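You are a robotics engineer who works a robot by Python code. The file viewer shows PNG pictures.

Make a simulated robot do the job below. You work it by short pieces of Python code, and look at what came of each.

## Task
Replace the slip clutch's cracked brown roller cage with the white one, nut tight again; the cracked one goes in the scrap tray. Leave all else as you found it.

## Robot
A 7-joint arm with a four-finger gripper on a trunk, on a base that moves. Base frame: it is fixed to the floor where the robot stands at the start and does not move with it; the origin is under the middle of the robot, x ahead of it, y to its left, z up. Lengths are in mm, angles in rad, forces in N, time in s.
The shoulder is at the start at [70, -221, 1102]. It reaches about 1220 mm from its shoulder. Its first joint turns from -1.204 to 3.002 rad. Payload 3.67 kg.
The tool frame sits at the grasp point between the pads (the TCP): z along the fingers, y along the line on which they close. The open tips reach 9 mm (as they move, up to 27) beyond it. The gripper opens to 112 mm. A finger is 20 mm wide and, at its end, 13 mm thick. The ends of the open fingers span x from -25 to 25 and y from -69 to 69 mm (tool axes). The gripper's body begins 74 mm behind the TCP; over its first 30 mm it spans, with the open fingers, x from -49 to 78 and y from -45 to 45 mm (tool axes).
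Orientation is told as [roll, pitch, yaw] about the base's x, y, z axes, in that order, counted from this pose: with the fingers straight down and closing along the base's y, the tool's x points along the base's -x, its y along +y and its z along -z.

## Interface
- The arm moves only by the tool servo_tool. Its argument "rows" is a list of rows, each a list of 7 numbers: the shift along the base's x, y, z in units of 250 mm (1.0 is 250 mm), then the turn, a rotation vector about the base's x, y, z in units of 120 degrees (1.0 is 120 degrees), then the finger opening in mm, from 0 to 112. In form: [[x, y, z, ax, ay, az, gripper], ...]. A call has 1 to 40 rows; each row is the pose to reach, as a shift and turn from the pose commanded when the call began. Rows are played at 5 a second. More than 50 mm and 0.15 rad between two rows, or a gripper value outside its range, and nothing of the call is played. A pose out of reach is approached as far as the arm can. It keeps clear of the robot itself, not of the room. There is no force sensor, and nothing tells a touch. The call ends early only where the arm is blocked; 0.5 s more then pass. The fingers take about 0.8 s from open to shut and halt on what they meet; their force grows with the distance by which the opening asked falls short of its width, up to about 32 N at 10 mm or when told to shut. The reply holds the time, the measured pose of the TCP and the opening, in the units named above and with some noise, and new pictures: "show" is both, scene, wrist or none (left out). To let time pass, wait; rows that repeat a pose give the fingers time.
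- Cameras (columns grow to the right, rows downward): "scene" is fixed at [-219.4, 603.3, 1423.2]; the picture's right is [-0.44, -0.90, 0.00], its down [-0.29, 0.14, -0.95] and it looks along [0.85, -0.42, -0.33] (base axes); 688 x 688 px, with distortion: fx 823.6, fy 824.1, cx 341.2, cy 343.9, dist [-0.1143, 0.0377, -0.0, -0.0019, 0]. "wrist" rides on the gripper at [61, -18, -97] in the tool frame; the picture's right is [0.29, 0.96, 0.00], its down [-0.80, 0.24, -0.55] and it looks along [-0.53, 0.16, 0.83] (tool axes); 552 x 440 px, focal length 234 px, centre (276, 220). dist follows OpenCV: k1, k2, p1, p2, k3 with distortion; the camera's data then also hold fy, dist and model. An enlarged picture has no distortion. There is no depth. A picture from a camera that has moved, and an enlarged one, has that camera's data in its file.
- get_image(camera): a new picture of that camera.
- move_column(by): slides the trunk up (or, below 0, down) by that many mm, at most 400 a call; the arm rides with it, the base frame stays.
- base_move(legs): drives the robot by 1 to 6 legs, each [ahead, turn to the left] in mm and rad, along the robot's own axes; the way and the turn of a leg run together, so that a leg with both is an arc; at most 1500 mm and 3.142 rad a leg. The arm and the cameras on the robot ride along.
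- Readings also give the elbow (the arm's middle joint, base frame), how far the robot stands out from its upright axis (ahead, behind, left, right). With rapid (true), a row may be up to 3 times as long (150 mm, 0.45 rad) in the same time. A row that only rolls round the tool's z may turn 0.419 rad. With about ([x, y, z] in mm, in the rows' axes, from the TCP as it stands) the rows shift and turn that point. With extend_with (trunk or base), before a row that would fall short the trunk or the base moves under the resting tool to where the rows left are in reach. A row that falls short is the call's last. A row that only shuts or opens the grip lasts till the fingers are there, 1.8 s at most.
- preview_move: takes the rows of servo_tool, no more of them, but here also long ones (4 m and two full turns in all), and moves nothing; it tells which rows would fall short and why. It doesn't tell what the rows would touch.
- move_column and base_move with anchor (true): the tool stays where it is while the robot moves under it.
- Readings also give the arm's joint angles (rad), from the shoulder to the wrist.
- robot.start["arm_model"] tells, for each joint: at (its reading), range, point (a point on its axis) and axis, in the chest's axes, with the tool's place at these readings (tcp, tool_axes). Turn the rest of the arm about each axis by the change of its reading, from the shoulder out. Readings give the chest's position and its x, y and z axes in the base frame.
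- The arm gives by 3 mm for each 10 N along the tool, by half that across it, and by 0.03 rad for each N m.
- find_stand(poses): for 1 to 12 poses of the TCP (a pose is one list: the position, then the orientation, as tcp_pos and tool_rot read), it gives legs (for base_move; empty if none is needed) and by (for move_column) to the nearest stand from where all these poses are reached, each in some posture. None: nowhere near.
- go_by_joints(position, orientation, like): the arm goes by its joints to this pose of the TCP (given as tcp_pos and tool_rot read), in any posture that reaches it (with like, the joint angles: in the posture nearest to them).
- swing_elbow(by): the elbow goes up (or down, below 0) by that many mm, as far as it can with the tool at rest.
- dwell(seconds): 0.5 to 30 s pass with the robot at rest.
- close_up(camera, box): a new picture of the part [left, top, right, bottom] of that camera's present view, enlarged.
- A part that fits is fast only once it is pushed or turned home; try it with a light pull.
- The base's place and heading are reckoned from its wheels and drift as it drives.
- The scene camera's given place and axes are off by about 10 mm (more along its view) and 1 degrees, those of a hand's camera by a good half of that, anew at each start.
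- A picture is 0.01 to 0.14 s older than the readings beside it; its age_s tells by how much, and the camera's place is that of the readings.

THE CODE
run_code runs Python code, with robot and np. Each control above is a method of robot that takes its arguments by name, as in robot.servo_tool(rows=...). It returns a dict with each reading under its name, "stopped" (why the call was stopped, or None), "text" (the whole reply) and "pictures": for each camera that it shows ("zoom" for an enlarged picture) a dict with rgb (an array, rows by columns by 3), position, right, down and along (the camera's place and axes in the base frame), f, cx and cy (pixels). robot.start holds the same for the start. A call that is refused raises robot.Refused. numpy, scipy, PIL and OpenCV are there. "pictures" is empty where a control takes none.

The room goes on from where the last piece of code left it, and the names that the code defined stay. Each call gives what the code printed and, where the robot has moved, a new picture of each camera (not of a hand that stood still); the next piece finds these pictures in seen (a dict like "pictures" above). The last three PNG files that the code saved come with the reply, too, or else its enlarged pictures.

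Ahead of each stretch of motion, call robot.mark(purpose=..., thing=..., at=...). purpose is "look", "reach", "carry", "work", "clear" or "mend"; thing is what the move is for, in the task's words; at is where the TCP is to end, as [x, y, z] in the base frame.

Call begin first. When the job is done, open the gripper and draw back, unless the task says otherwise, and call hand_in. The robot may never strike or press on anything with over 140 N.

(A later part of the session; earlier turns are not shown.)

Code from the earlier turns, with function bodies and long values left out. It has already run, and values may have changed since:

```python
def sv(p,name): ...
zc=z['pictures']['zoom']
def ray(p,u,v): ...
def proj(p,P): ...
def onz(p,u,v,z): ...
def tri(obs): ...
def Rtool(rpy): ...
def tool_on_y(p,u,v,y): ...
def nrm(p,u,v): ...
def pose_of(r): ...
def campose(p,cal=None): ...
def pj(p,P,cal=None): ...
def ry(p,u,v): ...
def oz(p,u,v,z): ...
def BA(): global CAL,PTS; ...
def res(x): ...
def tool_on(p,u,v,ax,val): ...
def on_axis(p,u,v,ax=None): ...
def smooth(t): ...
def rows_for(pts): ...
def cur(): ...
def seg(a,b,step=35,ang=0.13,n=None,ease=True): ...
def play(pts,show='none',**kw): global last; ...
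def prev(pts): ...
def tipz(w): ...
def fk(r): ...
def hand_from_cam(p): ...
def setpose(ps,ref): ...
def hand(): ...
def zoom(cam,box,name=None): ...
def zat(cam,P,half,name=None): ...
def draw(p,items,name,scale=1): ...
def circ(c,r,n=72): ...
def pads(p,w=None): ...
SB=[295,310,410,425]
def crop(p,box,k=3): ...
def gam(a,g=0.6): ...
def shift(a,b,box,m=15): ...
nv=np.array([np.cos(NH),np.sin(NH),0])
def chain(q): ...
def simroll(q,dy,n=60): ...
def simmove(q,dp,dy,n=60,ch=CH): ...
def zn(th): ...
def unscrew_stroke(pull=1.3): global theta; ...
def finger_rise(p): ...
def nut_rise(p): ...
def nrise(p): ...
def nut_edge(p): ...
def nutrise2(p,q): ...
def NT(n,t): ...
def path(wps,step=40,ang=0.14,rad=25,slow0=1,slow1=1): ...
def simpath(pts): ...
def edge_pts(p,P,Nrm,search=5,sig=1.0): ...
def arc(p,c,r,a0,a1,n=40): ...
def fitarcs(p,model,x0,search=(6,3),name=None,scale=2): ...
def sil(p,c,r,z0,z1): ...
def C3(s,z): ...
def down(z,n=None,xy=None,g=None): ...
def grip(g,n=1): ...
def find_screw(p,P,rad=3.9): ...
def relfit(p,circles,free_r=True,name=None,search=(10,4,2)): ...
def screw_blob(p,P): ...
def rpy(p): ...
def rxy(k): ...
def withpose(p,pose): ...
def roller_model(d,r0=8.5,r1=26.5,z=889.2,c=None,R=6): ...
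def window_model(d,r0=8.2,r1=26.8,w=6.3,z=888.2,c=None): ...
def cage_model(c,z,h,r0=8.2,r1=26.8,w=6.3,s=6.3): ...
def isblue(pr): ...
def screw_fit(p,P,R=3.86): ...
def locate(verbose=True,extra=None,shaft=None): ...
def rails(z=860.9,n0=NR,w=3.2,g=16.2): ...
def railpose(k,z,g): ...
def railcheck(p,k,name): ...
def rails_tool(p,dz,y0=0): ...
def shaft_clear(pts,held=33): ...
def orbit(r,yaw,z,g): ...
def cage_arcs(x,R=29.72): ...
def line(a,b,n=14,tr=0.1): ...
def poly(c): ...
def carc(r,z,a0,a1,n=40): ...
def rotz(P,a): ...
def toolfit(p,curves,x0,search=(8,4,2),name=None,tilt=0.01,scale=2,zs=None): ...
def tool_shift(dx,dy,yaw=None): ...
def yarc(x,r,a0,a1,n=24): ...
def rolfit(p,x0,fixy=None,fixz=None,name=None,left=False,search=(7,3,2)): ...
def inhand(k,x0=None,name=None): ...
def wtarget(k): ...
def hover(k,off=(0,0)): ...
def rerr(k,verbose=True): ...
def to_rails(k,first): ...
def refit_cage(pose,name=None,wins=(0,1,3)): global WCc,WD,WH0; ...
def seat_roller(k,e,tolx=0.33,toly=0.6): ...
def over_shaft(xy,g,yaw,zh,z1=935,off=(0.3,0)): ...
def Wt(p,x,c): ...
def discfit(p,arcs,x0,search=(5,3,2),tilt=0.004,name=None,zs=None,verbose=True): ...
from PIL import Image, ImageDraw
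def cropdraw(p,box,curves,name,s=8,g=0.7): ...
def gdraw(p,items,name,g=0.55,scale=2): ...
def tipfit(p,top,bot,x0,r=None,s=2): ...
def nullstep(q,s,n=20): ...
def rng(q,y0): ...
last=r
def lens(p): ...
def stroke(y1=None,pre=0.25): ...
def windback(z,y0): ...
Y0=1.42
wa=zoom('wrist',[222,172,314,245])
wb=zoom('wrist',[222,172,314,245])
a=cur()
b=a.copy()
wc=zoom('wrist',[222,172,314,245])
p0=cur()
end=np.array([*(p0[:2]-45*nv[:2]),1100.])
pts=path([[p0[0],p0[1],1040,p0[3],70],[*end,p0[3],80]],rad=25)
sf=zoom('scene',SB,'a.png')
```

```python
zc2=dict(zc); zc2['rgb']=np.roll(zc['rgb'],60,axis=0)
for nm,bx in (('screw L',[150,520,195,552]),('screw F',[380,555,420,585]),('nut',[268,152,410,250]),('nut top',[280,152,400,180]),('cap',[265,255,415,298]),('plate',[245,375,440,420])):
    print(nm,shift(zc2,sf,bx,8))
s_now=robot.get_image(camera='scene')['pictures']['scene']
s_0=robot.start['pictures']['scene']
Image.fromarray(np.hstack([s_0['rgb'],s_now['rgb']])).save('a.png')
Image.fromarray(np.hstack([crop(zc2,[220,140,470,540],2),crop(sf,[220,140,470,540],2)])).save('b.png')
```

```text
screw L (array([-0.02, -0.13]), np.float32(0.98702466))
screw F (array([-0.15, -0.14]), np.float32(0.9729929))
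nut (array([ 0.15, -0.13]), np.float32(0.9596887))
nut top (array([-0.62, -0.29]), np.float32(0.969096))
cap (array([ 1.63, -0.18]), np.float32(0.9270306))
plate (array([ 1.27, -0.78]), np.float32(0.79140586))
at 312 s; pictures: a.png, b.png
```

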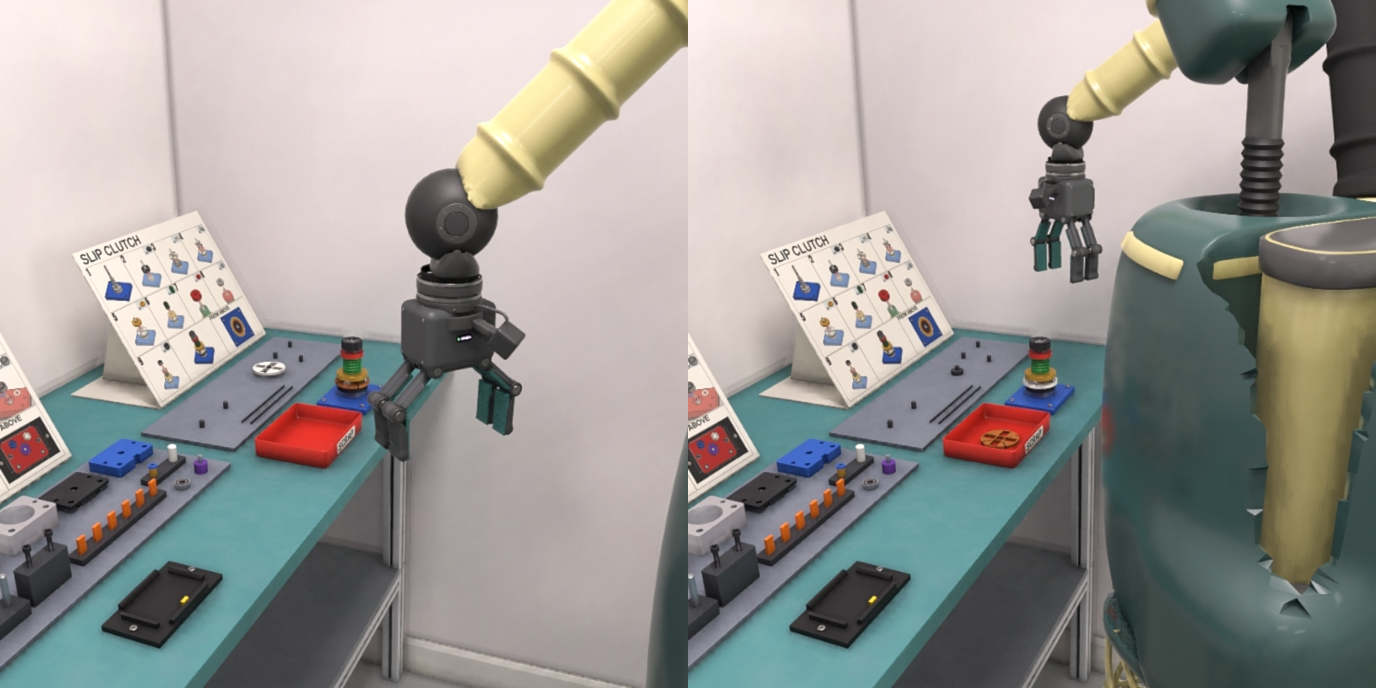

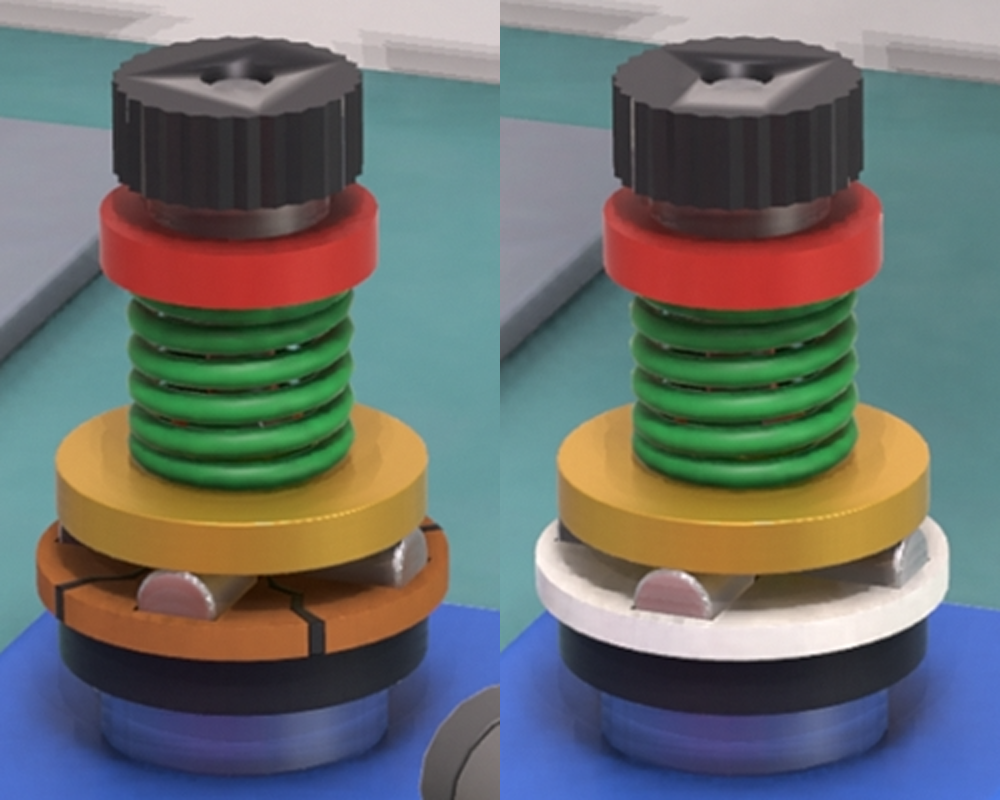

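Request:
hand_in()

```text
Handed in.
```

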